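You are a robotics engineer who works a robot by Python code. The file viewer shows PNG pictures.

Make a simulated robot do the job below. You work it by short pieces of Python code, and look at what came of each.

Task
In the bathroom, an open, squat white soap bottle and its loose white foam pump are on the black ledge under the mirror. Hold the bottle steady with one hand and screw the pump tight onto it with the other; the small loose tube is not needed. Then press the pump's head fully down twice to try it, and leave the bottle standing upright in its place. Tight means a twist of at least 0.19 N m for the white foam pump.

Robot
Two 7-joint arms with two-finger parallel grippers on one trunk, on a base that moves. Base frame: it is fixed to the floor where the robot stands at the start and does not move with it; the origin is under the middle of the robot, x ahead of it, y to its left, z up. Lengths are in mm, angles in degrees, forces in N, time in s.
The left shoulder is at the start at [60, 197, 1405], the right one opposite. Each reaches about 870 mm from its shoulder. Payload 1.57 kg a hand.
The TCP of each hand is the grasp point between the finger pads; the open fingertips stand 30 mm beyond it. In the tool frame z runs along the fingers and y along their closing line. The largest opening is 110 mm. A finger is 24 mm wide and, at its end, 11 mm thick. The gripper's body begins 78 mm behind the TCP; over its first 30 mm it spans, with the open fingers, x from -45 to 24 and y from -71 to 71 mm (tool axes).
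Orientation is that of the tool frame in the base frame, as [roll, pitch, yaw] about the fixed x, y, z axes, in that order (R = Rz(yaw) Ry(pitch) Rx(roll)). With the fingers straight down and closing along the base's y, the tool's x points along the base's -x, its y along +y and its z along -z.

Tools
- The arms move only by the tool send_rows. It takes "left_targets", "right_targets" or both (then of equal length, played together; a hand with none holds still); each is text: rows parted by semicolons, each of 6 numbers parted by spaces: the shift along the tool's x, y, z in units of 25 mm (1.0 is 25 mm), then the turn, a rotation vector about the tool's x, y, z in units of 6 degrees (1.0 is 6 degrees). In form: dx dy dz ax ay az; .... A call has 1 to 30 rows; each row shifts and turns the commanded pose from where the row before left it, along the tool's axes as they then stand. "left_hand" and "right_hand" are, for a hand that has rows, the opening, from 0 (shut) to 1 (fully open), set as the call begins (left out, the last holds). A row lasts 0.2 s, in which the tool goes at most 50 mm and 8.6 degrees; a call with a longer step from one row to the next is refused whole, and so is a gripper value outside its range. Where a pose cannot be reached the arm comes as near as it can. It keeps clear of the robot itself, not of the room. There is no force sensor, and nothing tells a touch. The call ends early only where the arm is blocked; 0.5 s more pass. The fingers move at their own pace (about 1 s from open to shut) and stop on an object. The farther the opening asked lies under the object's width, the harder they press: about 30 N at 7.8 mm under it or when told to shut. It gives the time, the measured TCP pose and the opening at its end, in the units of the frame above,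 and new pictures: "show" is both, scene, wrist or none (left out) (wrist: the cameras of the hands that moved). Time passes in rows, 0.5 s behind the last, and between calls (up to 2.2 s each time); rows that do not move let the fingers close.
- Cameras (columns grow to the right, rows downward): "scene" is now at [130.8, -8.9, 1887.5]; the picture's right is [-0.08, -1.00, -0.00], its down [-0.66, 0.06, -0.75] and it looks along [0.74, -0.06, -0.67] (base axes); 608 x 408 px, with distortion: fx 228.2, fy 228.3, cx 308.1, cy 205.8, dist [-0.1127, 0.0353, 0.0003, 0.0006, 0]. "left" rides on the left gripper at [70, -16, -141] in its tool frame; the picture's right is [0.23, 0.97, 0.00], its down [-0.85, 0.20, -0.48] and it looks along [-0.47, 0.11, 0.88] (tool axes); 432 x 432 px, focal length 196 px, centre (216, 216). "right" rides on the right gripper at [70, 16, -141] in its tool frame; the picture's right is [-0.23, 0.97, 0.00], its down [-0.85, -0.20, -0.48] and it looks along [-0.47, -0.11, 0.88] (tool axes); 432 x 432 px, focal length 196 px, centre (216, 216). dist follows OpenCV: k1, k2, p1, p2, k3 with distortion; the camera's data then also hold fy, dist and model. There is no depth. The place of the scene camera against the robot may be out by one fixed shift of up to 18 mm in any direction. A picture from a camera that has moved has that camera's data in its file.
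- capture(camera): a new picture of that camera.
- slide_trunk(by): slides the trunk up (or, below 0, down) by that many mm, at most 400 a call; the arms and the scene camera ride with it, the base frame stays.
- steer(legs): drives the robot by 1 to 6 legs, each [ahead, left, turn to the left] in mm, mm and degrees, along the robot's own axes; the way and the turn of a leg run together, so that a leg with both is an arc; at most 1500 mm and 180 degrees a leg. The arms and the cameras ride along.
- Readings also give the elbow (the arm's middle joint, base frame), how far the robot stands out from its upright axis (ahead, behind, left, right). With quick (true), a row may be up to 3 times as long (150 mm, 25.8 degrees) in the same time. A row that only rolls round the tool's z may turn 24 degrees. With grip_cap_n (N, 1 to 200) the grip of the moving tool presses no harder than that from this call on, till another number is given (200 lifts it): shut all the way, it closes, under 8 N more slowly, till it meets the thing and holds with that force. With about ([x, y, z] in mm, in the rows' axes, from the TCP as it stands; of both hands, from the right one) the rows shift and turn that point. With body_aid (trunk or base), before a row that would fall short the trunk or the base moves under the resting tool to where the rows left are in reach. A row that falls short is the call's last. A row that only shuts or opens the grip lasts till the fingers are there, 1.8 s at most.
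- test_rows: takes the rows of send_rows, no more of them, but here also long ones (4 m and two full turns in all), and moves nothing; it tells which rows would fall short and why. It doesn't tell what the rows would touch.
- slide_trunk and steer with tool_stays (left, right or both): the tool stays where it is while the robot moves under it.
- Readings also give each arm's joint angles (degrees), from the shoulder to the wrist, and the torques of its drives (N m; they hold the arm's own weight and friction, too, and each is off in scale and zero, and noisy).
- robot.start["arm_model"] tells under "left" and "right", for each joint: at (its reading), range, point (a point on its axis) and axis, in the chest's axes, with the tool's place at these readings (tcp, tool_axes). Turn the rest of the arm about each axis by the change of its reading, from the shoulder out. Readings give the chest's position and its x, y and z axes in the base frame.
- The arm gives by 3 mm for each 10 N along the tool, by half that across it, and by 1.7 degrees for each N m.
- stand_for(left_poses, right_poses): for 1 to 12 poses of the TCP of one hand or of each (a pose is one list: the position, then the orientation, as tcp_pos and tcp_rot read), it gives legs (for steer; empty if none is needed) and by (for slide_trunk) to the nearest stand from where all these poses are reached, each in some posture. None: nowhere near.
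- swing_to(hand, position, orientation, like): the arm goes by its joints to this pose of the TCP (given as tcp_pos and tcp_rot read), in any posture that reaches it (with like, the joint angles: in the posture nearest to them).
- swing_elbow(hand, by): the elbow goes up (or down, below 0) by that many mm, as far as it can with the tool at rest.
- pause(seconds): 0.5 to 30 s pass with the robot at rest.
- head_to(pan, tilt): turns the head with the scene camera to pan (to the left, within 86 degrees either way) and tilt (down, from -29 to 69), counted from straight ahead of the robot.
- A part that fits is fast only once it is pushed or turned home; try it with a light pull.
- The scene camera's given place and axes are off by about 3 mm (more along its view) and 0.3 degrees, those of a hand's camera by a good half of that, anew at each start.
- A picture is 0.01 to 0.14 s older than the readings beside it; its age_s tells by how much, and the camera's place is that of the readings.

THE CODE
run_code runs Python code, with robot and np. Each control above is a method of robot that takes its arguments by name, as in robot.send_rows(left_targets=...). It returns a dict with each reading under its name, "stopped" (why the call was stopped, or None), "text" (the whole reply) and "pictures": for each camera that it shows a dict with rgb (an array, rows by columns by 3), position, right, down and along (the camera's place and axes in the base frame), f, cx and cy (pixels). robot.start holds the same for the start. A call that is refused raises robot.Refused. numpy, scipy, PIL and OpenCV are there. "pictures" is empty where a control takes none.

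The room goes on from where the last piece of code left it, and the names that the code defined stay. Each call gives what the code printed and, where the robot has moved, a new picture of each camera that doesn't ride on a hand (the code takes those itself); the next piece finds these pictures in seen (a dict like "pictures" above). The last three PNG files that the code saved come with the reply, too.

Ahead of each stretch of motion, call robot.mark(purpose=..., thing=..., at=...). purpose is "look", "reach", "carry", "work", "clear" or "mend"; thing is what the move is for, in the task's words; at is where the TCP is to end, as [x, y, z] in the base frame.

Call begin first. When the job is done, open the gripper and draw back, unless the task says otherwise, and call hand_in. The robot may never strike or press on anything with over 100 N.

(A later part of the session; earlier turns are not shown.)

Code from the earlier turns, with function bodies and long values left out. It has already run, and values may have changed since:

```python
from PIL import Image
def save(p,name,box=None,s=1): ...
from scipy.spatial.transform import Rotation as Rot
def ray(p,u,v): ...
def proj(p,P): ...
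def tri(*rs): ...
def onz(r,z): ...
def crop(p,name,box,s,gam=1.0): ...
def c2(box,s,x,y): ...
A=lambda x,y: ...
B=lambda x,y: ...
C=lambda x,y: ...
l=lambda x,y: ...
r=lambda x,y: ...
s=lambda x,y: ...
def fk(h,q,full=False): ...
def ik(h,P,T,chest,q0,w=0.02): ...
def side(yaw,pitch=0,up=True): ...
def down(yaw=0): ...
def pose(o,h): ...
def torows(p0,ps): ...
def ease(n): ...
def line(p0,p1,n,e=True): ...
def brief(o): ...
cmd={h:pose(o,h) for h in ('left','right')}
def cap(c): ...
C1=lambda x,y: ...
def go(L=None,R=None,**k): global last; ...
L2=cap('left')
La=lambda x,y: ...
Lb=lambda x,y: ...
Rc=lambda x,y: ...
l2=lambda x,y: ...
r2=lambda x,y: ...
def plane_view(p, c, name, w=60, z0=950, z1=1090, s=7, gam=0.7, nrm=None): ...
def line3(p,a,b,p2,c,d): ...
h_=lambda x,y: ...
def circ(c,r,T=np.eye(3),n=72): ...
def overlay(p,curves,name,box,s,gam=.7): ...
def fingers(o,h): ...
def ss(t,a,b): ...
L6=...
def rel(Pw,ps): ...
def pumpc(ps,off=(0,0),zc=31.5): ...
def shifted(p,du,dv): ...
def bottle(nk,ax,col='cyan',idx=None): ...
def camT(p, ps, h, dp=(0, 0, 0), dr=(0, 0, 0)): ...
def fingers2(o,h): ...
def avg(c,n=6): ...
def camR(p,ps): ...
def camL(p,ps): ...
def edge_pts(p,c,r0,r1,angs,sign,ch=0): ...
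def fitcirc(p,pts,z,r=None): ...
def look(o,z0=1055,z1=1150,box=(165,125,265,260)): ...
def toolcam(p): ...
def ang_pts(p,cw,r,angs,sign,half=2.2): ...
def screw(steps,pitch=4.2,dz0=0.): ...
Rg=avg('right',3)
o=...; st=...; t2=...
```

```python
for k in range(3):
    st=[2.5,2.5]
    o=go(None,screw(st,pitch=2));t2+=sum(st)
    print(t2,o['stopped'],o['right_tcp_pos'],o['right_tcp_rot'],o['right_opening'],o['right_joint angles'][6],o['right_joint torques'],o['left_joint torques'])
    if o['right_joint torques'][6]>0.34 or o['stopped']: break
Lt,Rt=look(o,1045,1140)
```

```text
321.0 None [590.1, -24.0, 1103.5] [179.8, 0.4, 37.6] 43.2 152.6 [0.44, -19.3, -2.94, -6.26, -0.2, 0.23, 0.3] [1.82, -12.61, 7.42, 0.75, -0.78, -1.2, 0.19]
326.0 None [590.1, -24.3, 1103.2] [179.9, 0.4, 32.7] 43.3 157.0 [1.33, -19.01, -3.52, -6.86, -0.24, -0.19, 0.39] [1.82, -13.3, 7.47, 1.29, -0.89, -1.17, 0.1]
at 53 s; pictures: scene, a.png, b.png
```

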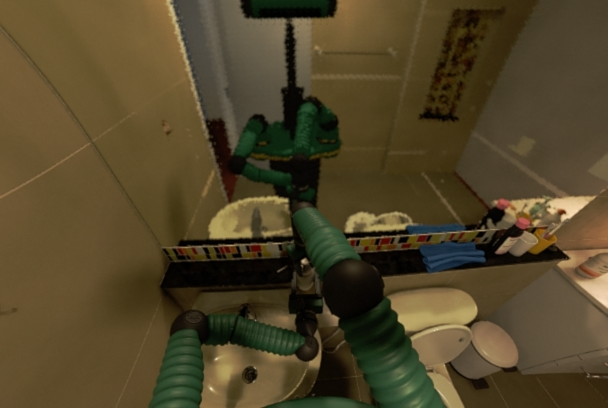

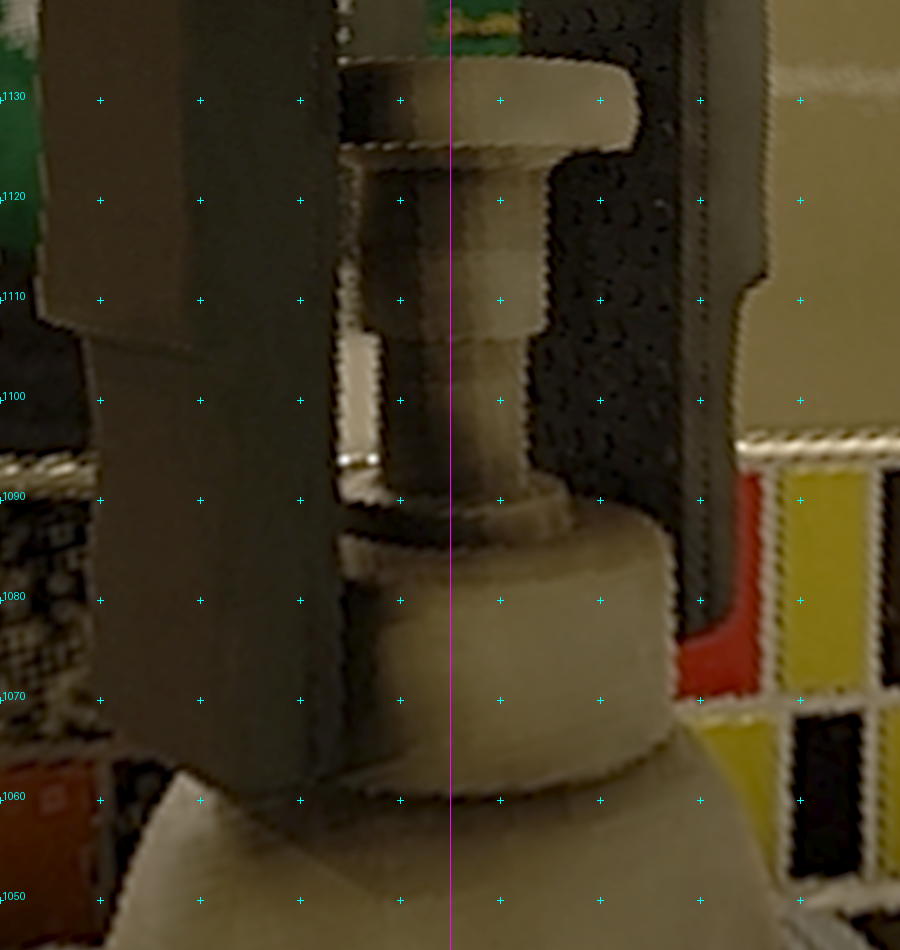

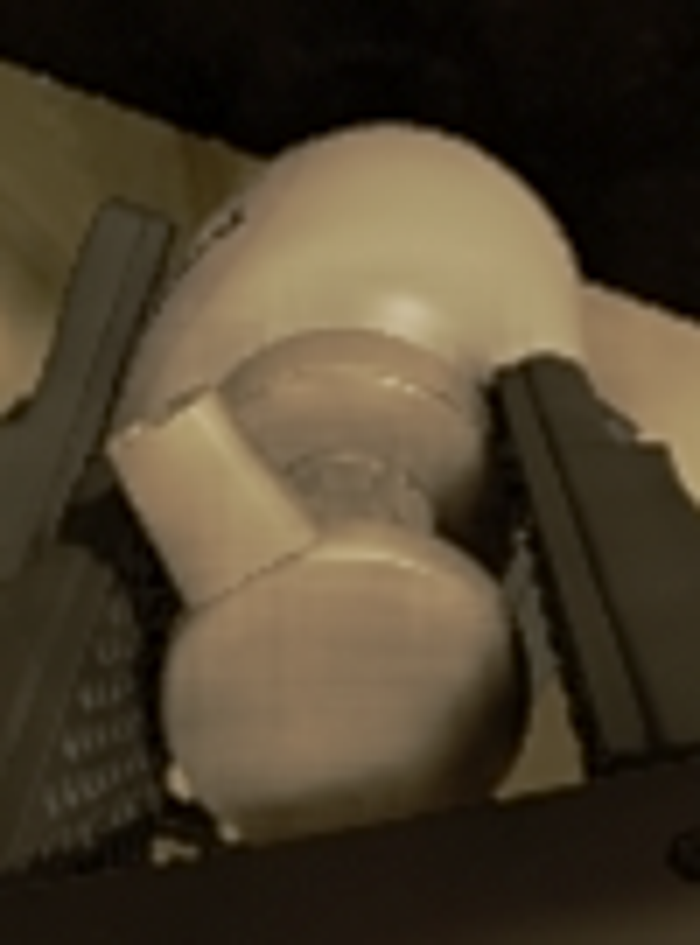

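```python
robot.mark(purpose='clear',thing='white foam pump',at=[590.5,-25,1180])
Q0,T0=cmd['right'];n=5
pr=[(Q0,T0)]*2+[(Q0+np.array([0,0,78.])*t,T0) for t in ease(n)]
o=go(None,pr,right_hand=0.56);brief(o)
pLm=pose(o,'left');La=avg('left',4)
Lt=camL(La,pLm)
plane_view(Lt,[589,-25.3],'a.png',w=50,z0=1020,z1=1150,s=8,gam=.65)
# compare the bottle in the hand with the picture from just after the grip
a=np.asarray(L6['rgb']);b=np.asarray(La['rgb'])
im=np.concatenate([a[110:260,160:290],b[110:260,160:290]],1);Image.fromarray(((im/255.)**.7*255).astype(np.uint8)).resize((260*5,150*5),Image.BICUBIC).save('b.png')
crop(avg('right',3),'c.png',(140,110,300,260),6,.7)
```

```text
t 55.0 stopped None chest [3.7, -0.4, 1294.3]
  left [572.1, -23.5, 1032.2] [178.9, -80.0, -1.8] open 67.3 q [20.3, 103.7, 59.7, 112.0, -13.7, -93.2, 112.5] tq [0.32, -13.35, 7.91, 1.76, -1.62, -0.68, 0.02]
  right [590.5, -24.1, 1180.7] [179.5, 0.2, 32.1] open 61.3 q [-28.4, 47.2, -19.5, 61.5, 14.4, 73.3, 158.6] tq [-0.34, -17.45, -2.12, -7.04, 0.04, -0.04, 0.0]
at 55 s; pictures: scene, a.png, b.png, c.png
```

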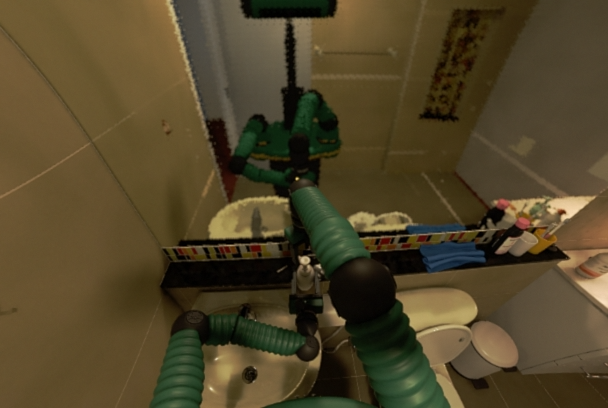

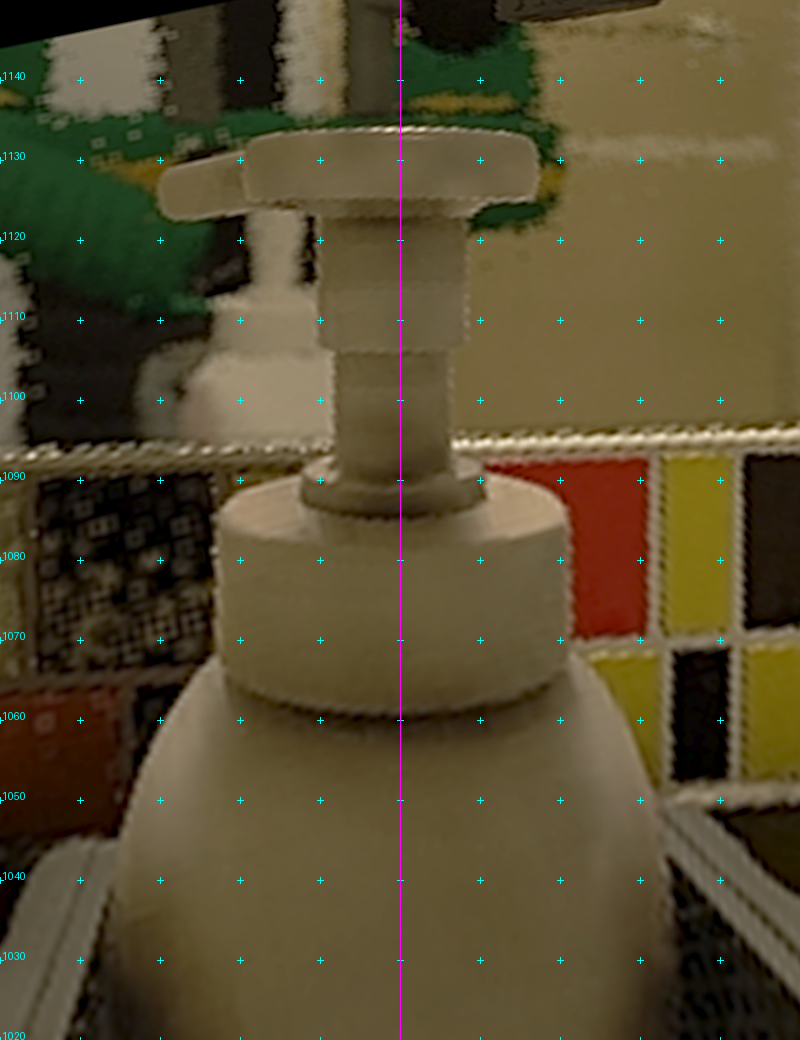

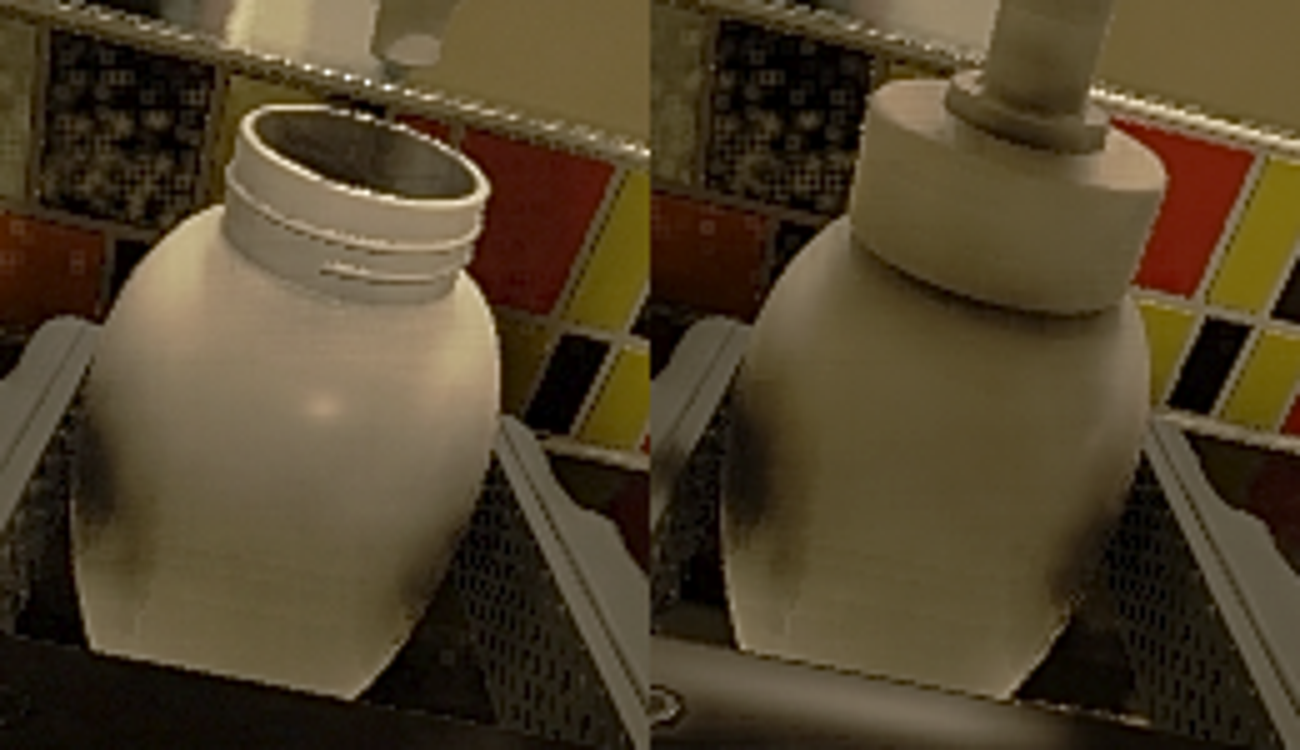

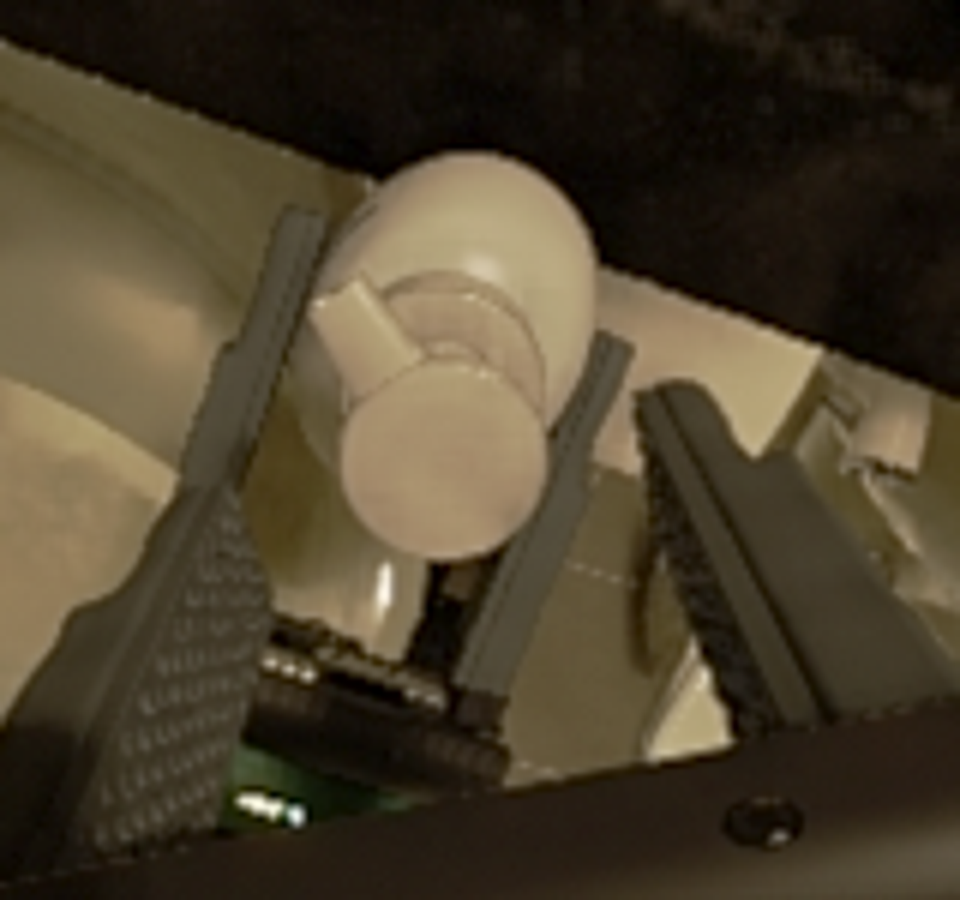

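```python
TP=Rot.from_euler('y',-20,degrees=True).as_matrix()@down(0);print(TP.round(2))
HL=np.array([660.0,-2.5,1016.3]);PP=np.array([675.4,-1.8,1163.0])
P0=cmd['left'][0];Q0,T0=cmd['right']
y0=np.degrees(np.arctan2(T0[1,0],T0[0,0]))-180;print(y0)
n=21;pl=[];pr=[];u=np.cumsum(np.r_[.5,.85,np.ones(14),.9,.8,.7,.5,.3]);u/=u[-1]
for i in range(n):
    t=(i+1)/n
    pl.append((P0+(HL-P0)*np.array([ss(t,0,.55),ss(t,0,.55),ss(t,.45,.85)]),cmd['left'][1]))
    T=Rot.from_euler('y',-20*ss(t,.3,.95),degrees=True).as_matrix()@down(y0*(1-u[i]))
    pr.append((Q0+(PP-Q0)*np.array([ss(t,.3,.95),ss(t,.2,.9),ss(t,.7,1)]),T))
rr=torows(cmd['right'],pr)
print(max(np.linalg.norm([float(v) for v in x.split()[3:]])*6 for x in rr.split(';')))
cor=np.array([[x,y,z] for x in(-45,24) for y in(-71,71) for z in(-78,-108)]+[[95,16,-141],[80,40,-141],[80,-10,-141]])
print('max x',max((P+cor@T.T)[:,0].max() for P,T in pr))
tr=robot.test_rows(left_targets=torows(cmd['left'],pl),right_targets=rr);print(tr['text'])
```

```text
[[-0.94  0.    0.34]
 [ 0.    1.    0.  ]
 [-0.34  0.   -0.94]]
-148.00000000000003
8.27243526175938
max x 705.5440200685723
every row is in reach
at 55 s; pictures: scene
```

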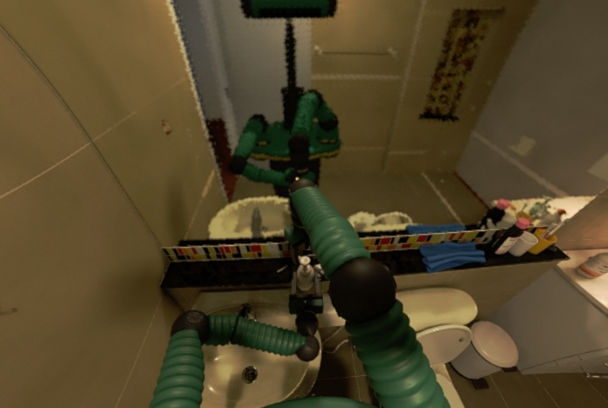

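```python
pr=[]
for i in range(n):
    t=(i+1)/n
    T=Rot.from_euler('y',-20*ss(t,.3,.9),degrees=True).as_matrix()@down(y0*(1-u[i]))
    pr.append((Q0+(PP-Q0)*np.array([ss(t,.45,1),ss(t,.2,.9),ss(t,.7,1)]),T))
print('max x',max((P+cor@T.T)[:,0].max() for P,T in pr))
robot.mark(purpose='carry',thing='soap bottle, back to its place on the ledge',at=HL.tolist())
o=go(pl,pr,right_hand=0.0);brief(o)
def look2(o,name='a.png',z0=1030,z1=1145):
    Lt=camL(avg('left',3),pose(o,'left'));return plane_view(Lt,[674.5,-1.8],name,w=45,z0=z0,z1=z1,s=8,gam=.6),Lt
_,Lt=look2(o)
Rt=camR(avg('right',3),pose(o,'right'))
overlay(Rt,[(circ([674.4,-1.8,1120],18),'cyan')]+fingers(o,'right'),'b.png',(150,110,290,250),7,.7)
crop(Lt,'c.png',(100,20,340,270),4,.6)
```

```text
max x 691.9589882489408
t 60.1 stopped None chest [2.7, 0.2, 1293.5]
  left [656.9, -0.4, 1018.1] [179.3, -80.4, -2.4] open 67.3 q [21.3, 102.8, 60.8, 96.8, -13.6, -77.0, 115.3] tq [0.49, -12.91, 6.42, 0.05, -0.35, -0.18, 0.05]
  right [675.1, -1.2, 1164.9] [-179.6, 20.1, -179.9] open 0.0 q [-17.8, 50.2, 5.3, 59.6, -14.4, 52.0, 27.7] tq [-0.16, -18.63, 0.06, -7.11, -0.12, -0.43, 0.0]
at 60 s; pictures: scene, a.png, b.png, c.png
```

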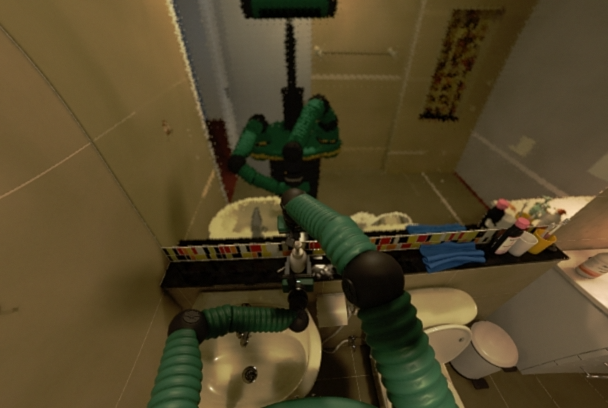

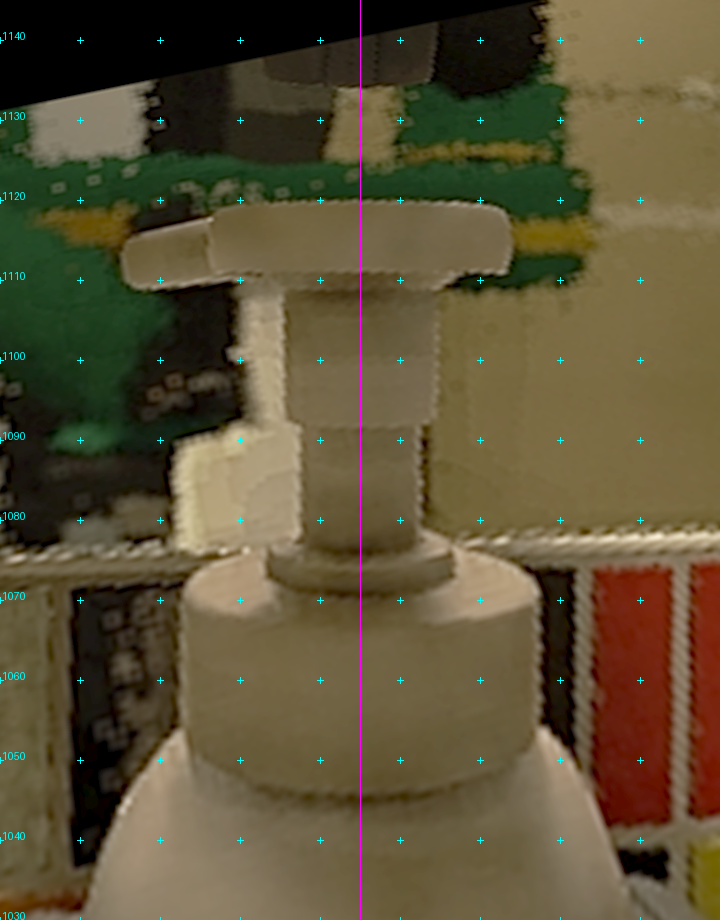

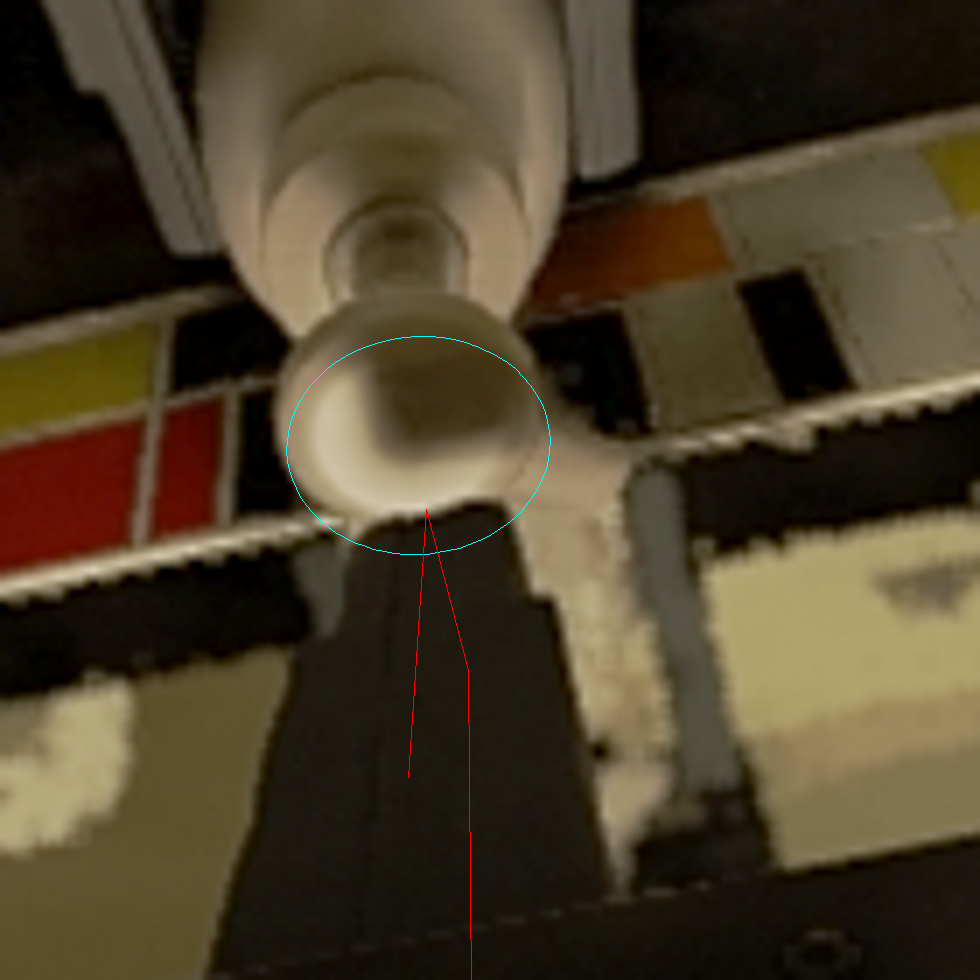

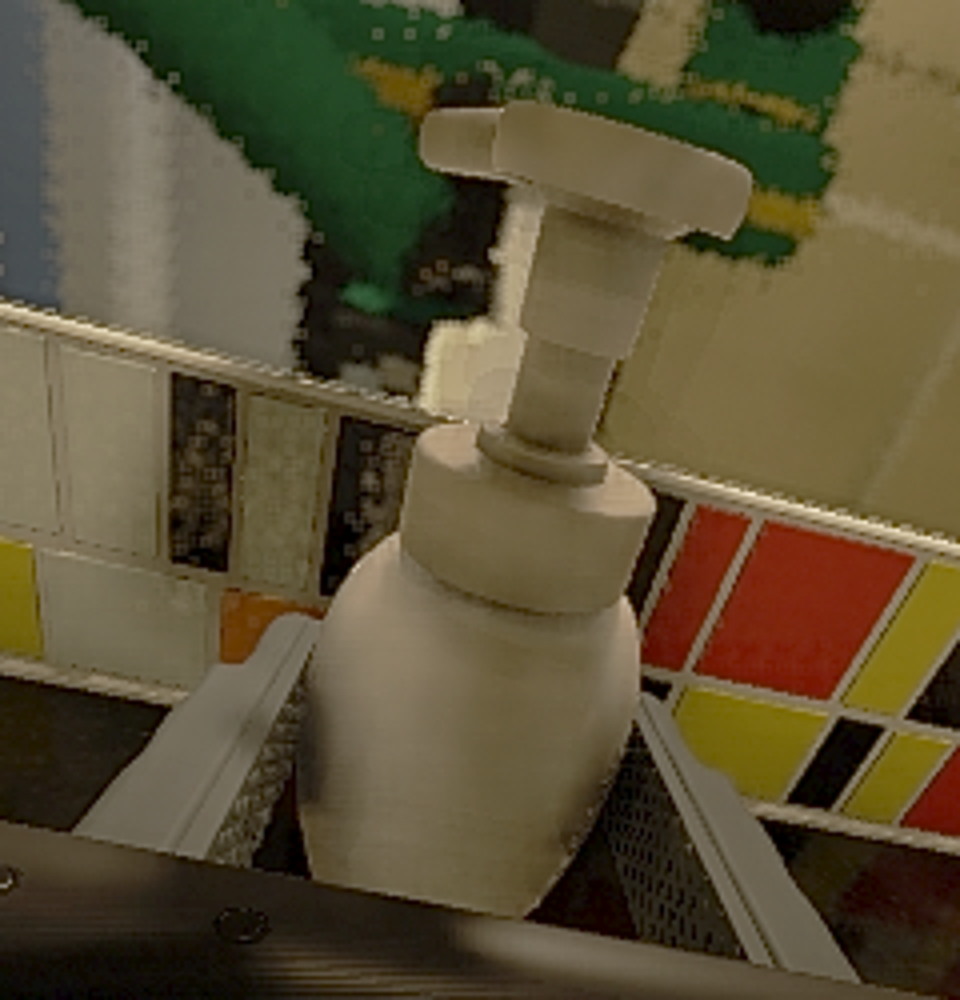

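```python
tq0=np.array(o['right_joint torques'])
TOP=np.array([673.4,-2.7,1163.0])
robot.mark(purpose='work',thing='press the head of the white foam pump, first time',at=[673.4,-2.7,1129])
Q0=cmd['right'][0]
pr=[(np.array([TOP[0],TOP[1],z]),TP) for z in (1157,1150,1145,1140,1135,1131,1129)]
o=go(None,pr);brief(o)
def force(o):
    q=np.array(o['right_joint angles']);P,T,pts,axs=fk('right',q,True);E=P+T@[12,0,30]
    J=np.array([np.cross(axs[i],(E-pts[i])/1000) for i in range(7)])
    w=np.array([1,1,1,1.5,4,4,0])
    return np.linalg.lstsq(J*w[:,None],(np.array(o['right_joint torques'])-tq0)*w,rcond=None)[0].round(1)
print('force',force(o))
_,Lt=look2(o)
```

```text
t 61.7 stopped None chest [-0.2, -0.2, 1293.1]
  left [656.9, -0.5, 1018.0] [179.8, -80.3, -2.8] open 67.3 q [21.2, 102.8, 60.8, 96.4, -13.5, -76.7, 115.3] tq [0.71, -12.41, 6.46, 0.67, -0.42, -0.49, 0.08]
  right [674.1, -1.5, 1138.7] [-179.9, 20.5, 179.9] open 0.0 q [-16.6, 51.7, 7.3, 62.4, -17.3, 48.0, 29.8] tq [0.5, -10.24, -0.4, -2.66, 0.06, 0.18, -0.03]
force [  1.9  -0.3 -13.5]
at 62 s; pictures: scene, a.png
```

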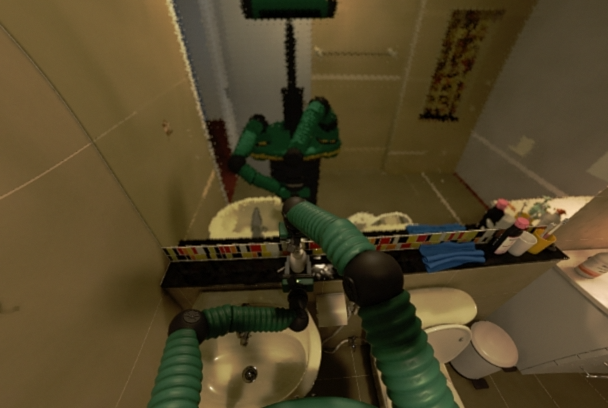

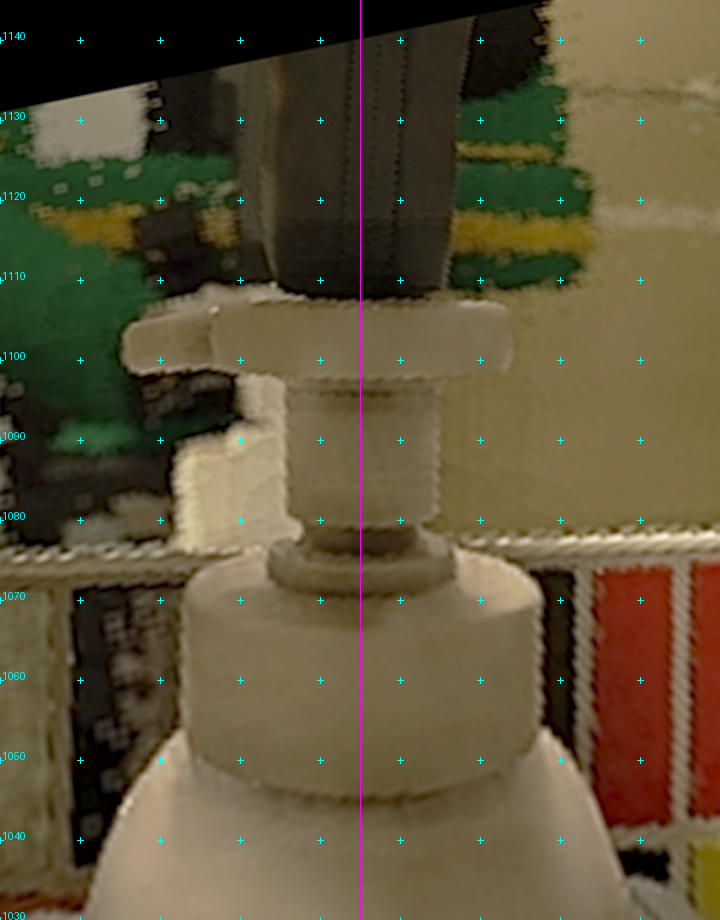

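```python
robot.mark(purpose='work',thing='press the head of the white foam pump, first time',at=[673.4,-2.7,1120])
pr=[(np.array([TOP[0],TOP[1],z]),TP) for z in (1125.5,1122,1120)]
o=go(None,pr);brief(o);print('force',force(o))
_,Lt=look2(o)
```

```text
t 62.4 stopped None chest [-0.5, 0.5, 1294.4]
  left [656.9, -0.4, 1018.0] [179.4, -80.2, -2.4] open 67.3 q [21.2, 102.8, 60.8, 96.1, -13.5, -76.4, 115.4] tq [-0.23, -13.22, 6.73, 0.96, -0.84, -0.57, 0.04]
  right [673.7, -1.9, 1136.2] [-179.9, 20.7, 180.0] open 0.0 q [-16.7, 52.0, 7.1, 62.5, -17.4, 47.3, 30.0] tq [-1.38, -2.85, -0.38, 0.57, 0.46, 0.62, 0.07]
force [  3.1   1.2 -24.7]
at 62 s; pictures: scene, a.png
```

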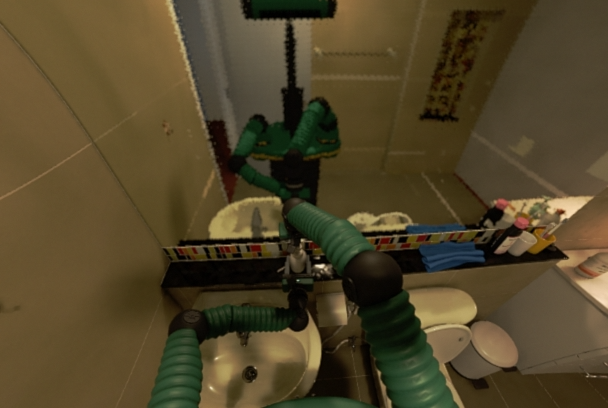

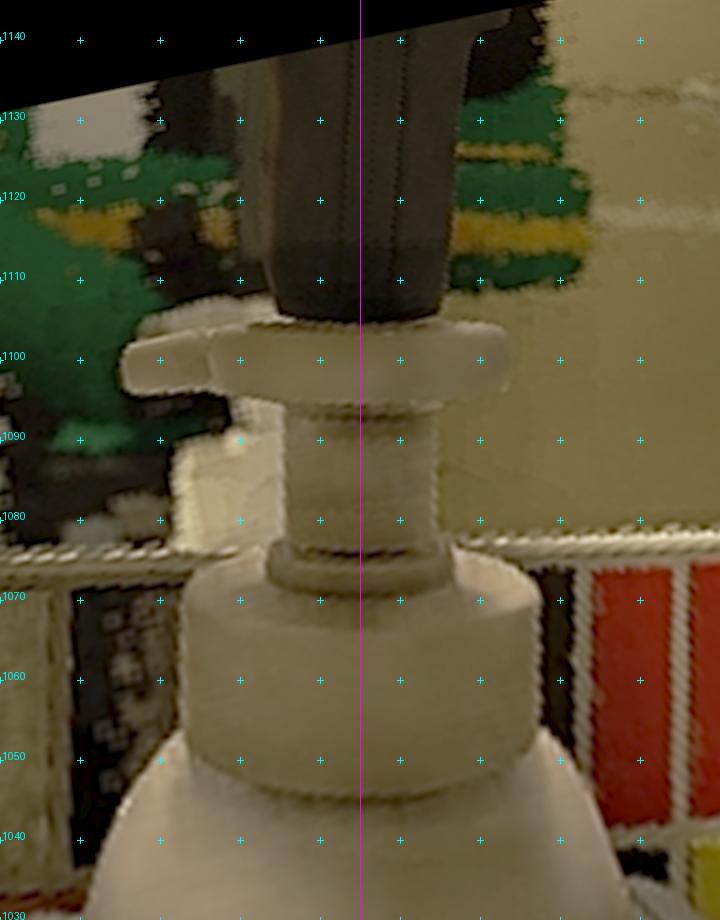

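```python
robot.mark(purpose='work',thing='let the head of the white foam pump rise',at=[673.4,-2.7,1153])
pr=[(np.array([TOP[0],TOP[1],z]),TP) for z in (1125,1133,1142,1149,1153)]
o=go(None,pr);brief(o);print('force',force(o))
_,Lt=look2(o)
```

```text
t 63.8 stopped None chest [1.9, 0.5, 1293.9]
  left [656.9, -0.4, 1018.1] [179.5, -80.1, -2.4] open 67.3 q [21.3, 102.7, 60.8, 96.8, -13.4, -77.0, 115.2] tq [0.57, -12.66, 6.0, 0.0, -0.36, -0.26, 0.09]
  right [673.9, -1.6, 1154.1] [-179.7, 20.1, 180.0] open 0.0 q [-16.6, 50.7, 7.4, 60.9, -16.8, 50.7, 29.1] tq [-0.58, -19.41, 0.07, -6.94, -0.18, -0.59, 0.08]
force [0.2 0.2 0.5]
at 64 s; pictures: scene, a.png
```

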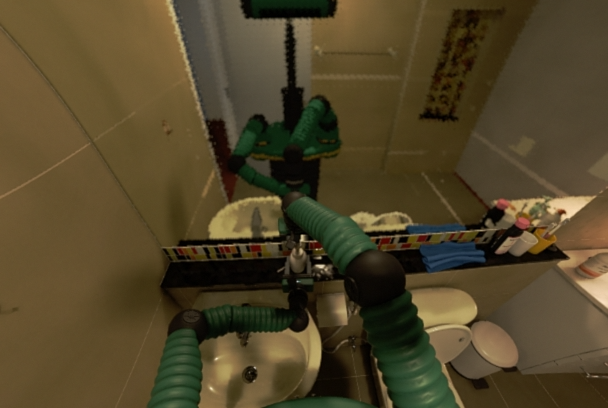

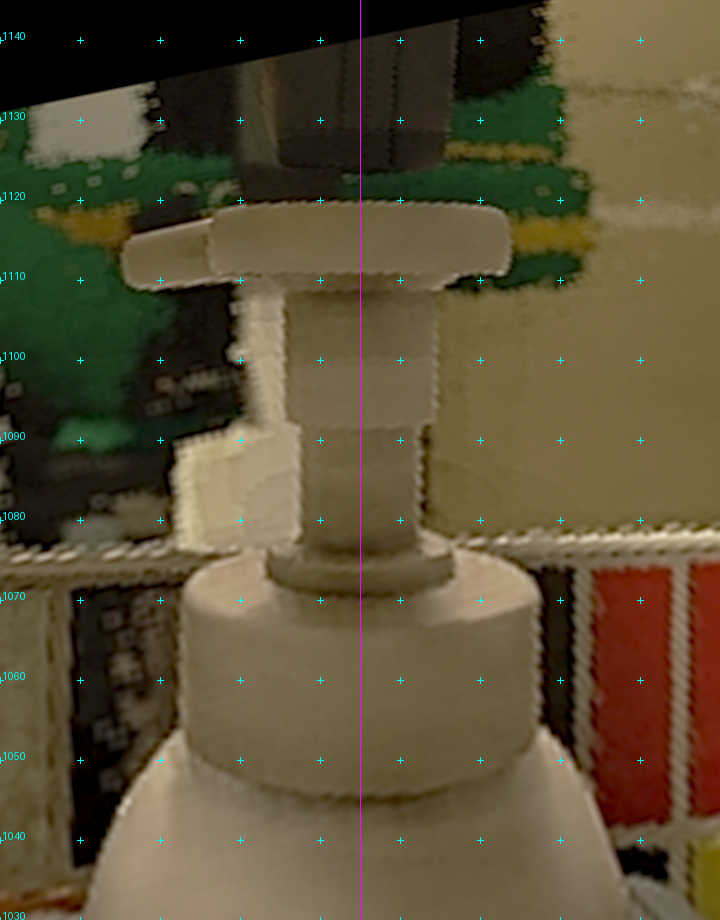

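```python
robot.mark(purpose='work',thing='press the head of the white foam pump, second time',at=[673.4,-2.7,1120])
pr=[(np.array([TOP[0],TOP[1],z]),TP) for z in (1149,1144,1138,1132,1126,1122,1120)]
o=go(None,pr);brief(o);print('force',force(o))
_,Lt=look2(o)
```

```text
t 65.4 stopped None chest [-0.9, 1.0, 1293.0]
  left [656.9, -0.3, 1018.0] [179.4, -80.3, -2.2] open 67.3 q [21.2, 102.8, 60.8, 96.1, -13.4, -76.5, 115.4] tq [0.1, -13.32, 6.79, 1.29, -0.68, -0.47, 0.01]
  right [673.1, -0.2, 1136.3] [-179.9, 20.9, -180.0] open 0.0 q [-16.9, 52.0, 6.8, 62.5, -17.2, 47.1, 29.9] tq [-1.41, -1.85, 0.01, 1.97, 0.72, 0.99, 0.1]
force [  1.8   1.4 -26.4]
at 65 s; pictures: scene, a.png
```

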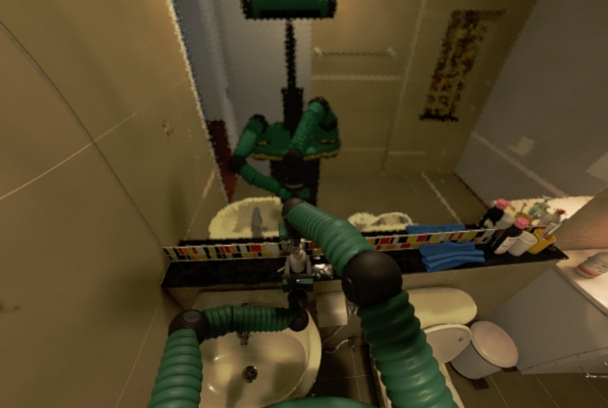

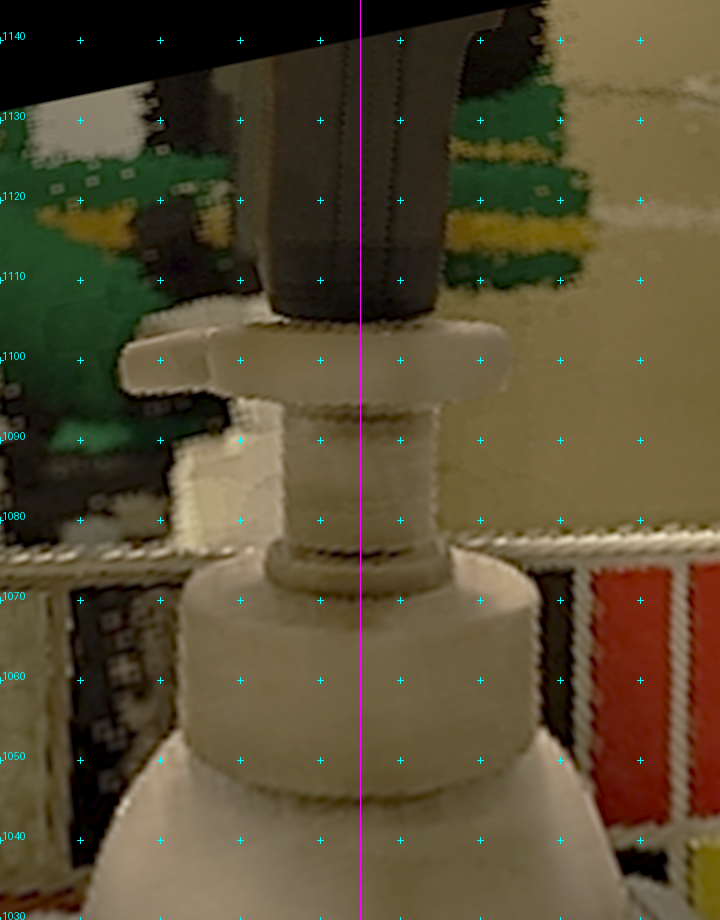

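```python
robot.mark(purpose='clear',thing='white foam pump',at=[673.4,-2.7,1165])
pr=[(np.array([TOP[0],TOP[1],z]),TP) for z in (1125,1133,1143,1154,1165)]
o=go(None,pr)
EL=np.array([540,-2.0,1035.]);ER=np.array([560,-150,1240.])
robot.mark(purpose='clear',thing='soap bottle',at=EL.tolist())
P0=cmd['left'][0];Q0=cmd['right'][0];n=13;pl=[];pr=[]
for i in range(n):
    t=(i+1)/n
    pl.append((P0+(EL-P0)*np.array([ss(t,.33,1),0,ss(t,.5,1)])+np.array([0,6*ss(t,.33,1),0]),cmd['left'][1]))
    pr.append((Q0+(ER-Q0)*np.array([ss(t,.05,.9),ss(t,.1,1),ss(t,0,.6)]),TP))
o=go(pl,pr,left_hand=1.0,right_hand=1.0);brief(o)
Le=camL(avg('left',3),pose(o,'left'))
a=plane_view(Le,[674.5,-1.8],None,w=60,z0=950,z1=1135,s=5,gam=.65,nrm=[1,0,0]);b=plane_view(L2,[679.5,-1.8],None,w=60,z0=950,z1=1135,s=5,gam=.65,nrm=[1,0,0])
im=Image.new('RGB',(a.width*2,a.height));im.paste(b,(0,0));im.paste(a,(a.width,0));im.save('a.png')
crop(Le,'b.png',(0,0,432,300),2,.7);crop(cap('scene'),'c.png',(240,215,400,300),6,.7)
```

```text
t 69.9 stopped None chest [3.6, 0.2, 1294.9]
  left [538.3, 4.3, 1035.8] [179.9, -80.0, -2.8] open 110.0 q [25.3, 103.3, 56.0, 120.8, -16.9, -97.9, 112.5] tq [0.2, -11.62, 6.74, 2.54, -1.09, -0.6, -0.03]
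  right [560.5, -149.1, 1241.6] [-179.6, 20.2, -179.9] open 110.1 q [0.3, 17.3, 8.6, 100.2, -8.0, 42.9, 12.4] tq [-0.93, -11.76, -0.39, -7.33, -0.16, -0.44, 0.07]
at 70 s; pictures: scene, a.png, b.png, c.png
```

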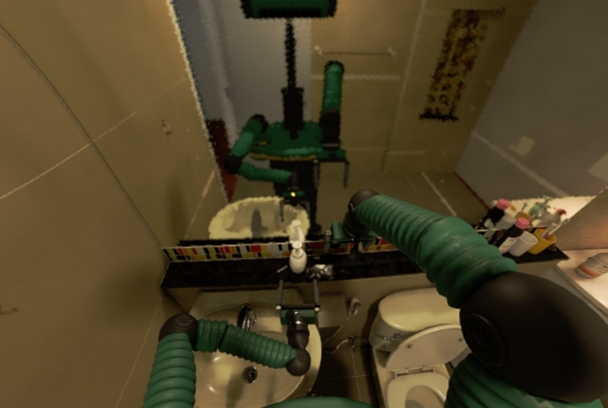

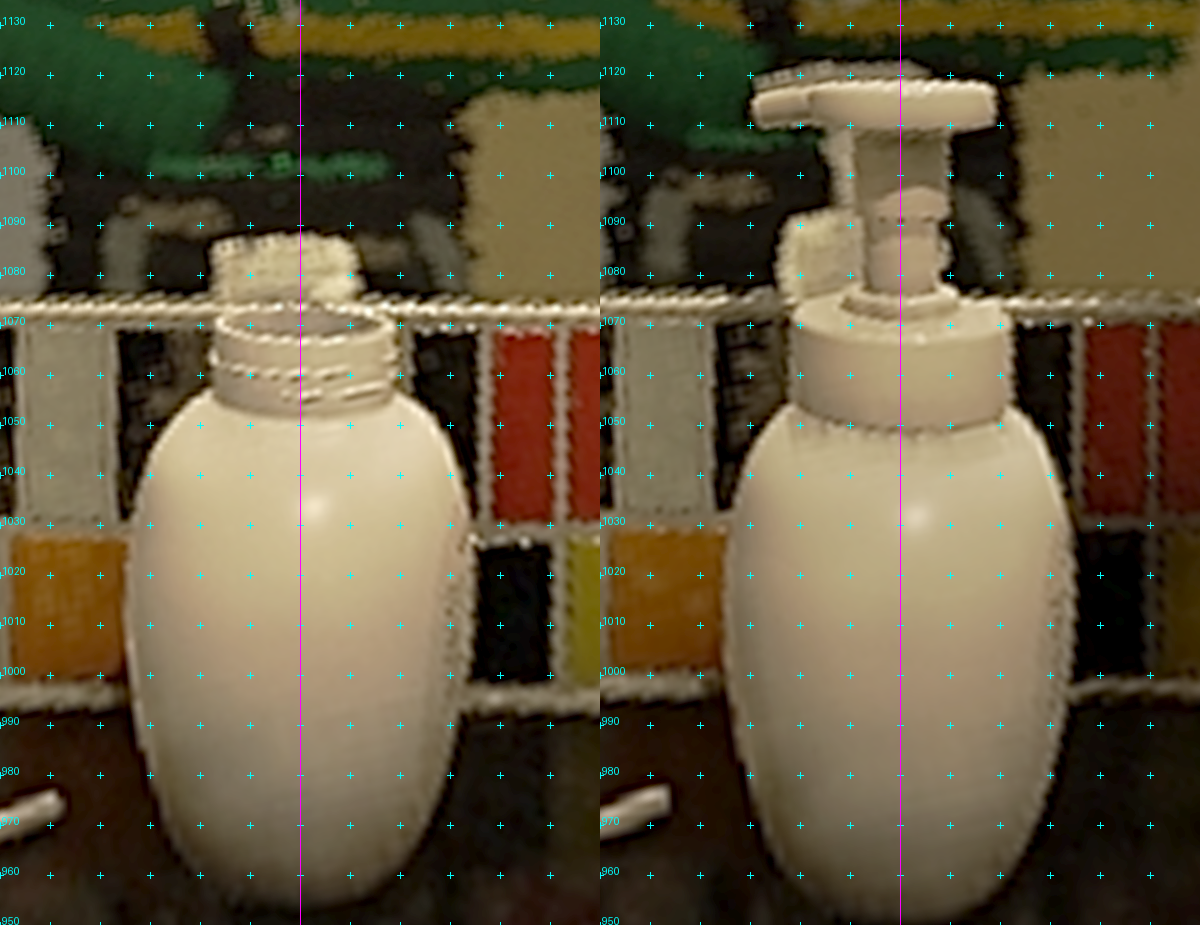

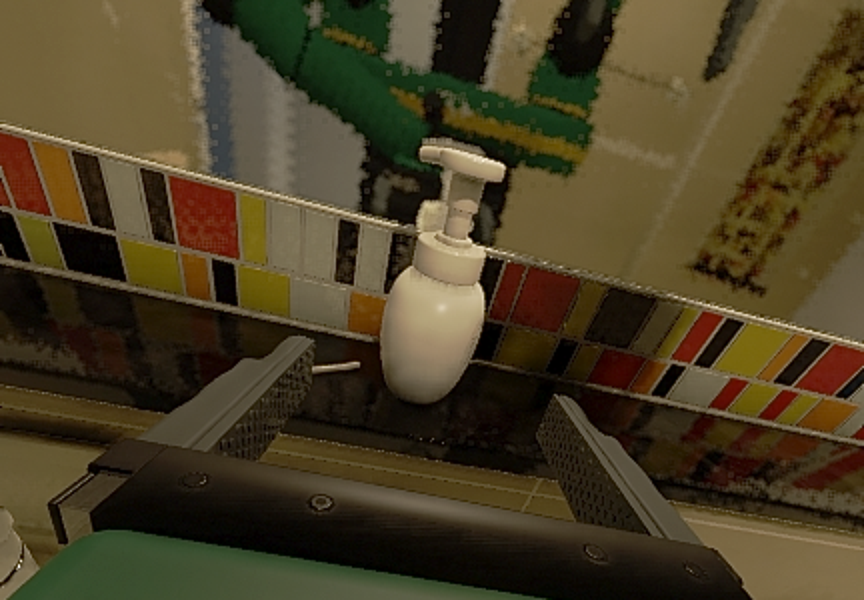

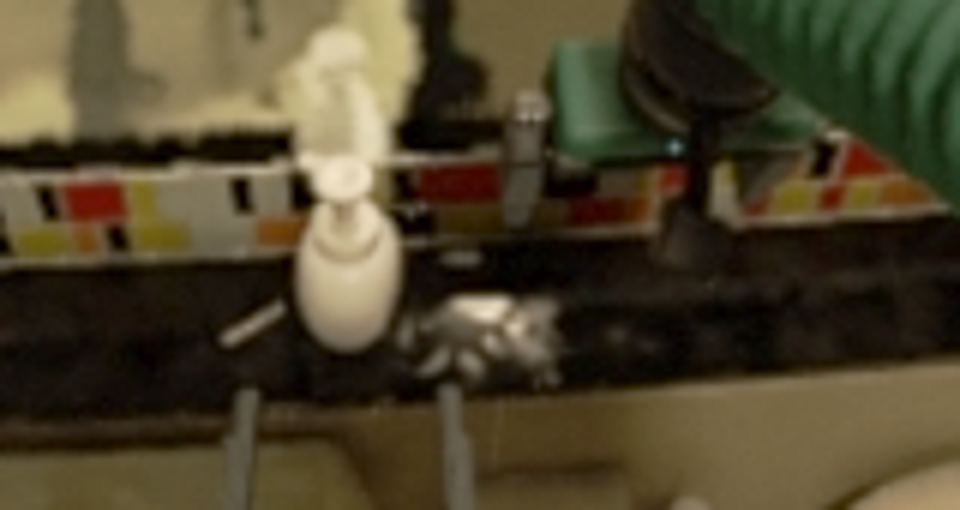

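Request:
hand_in()

```text
Handed in.
```

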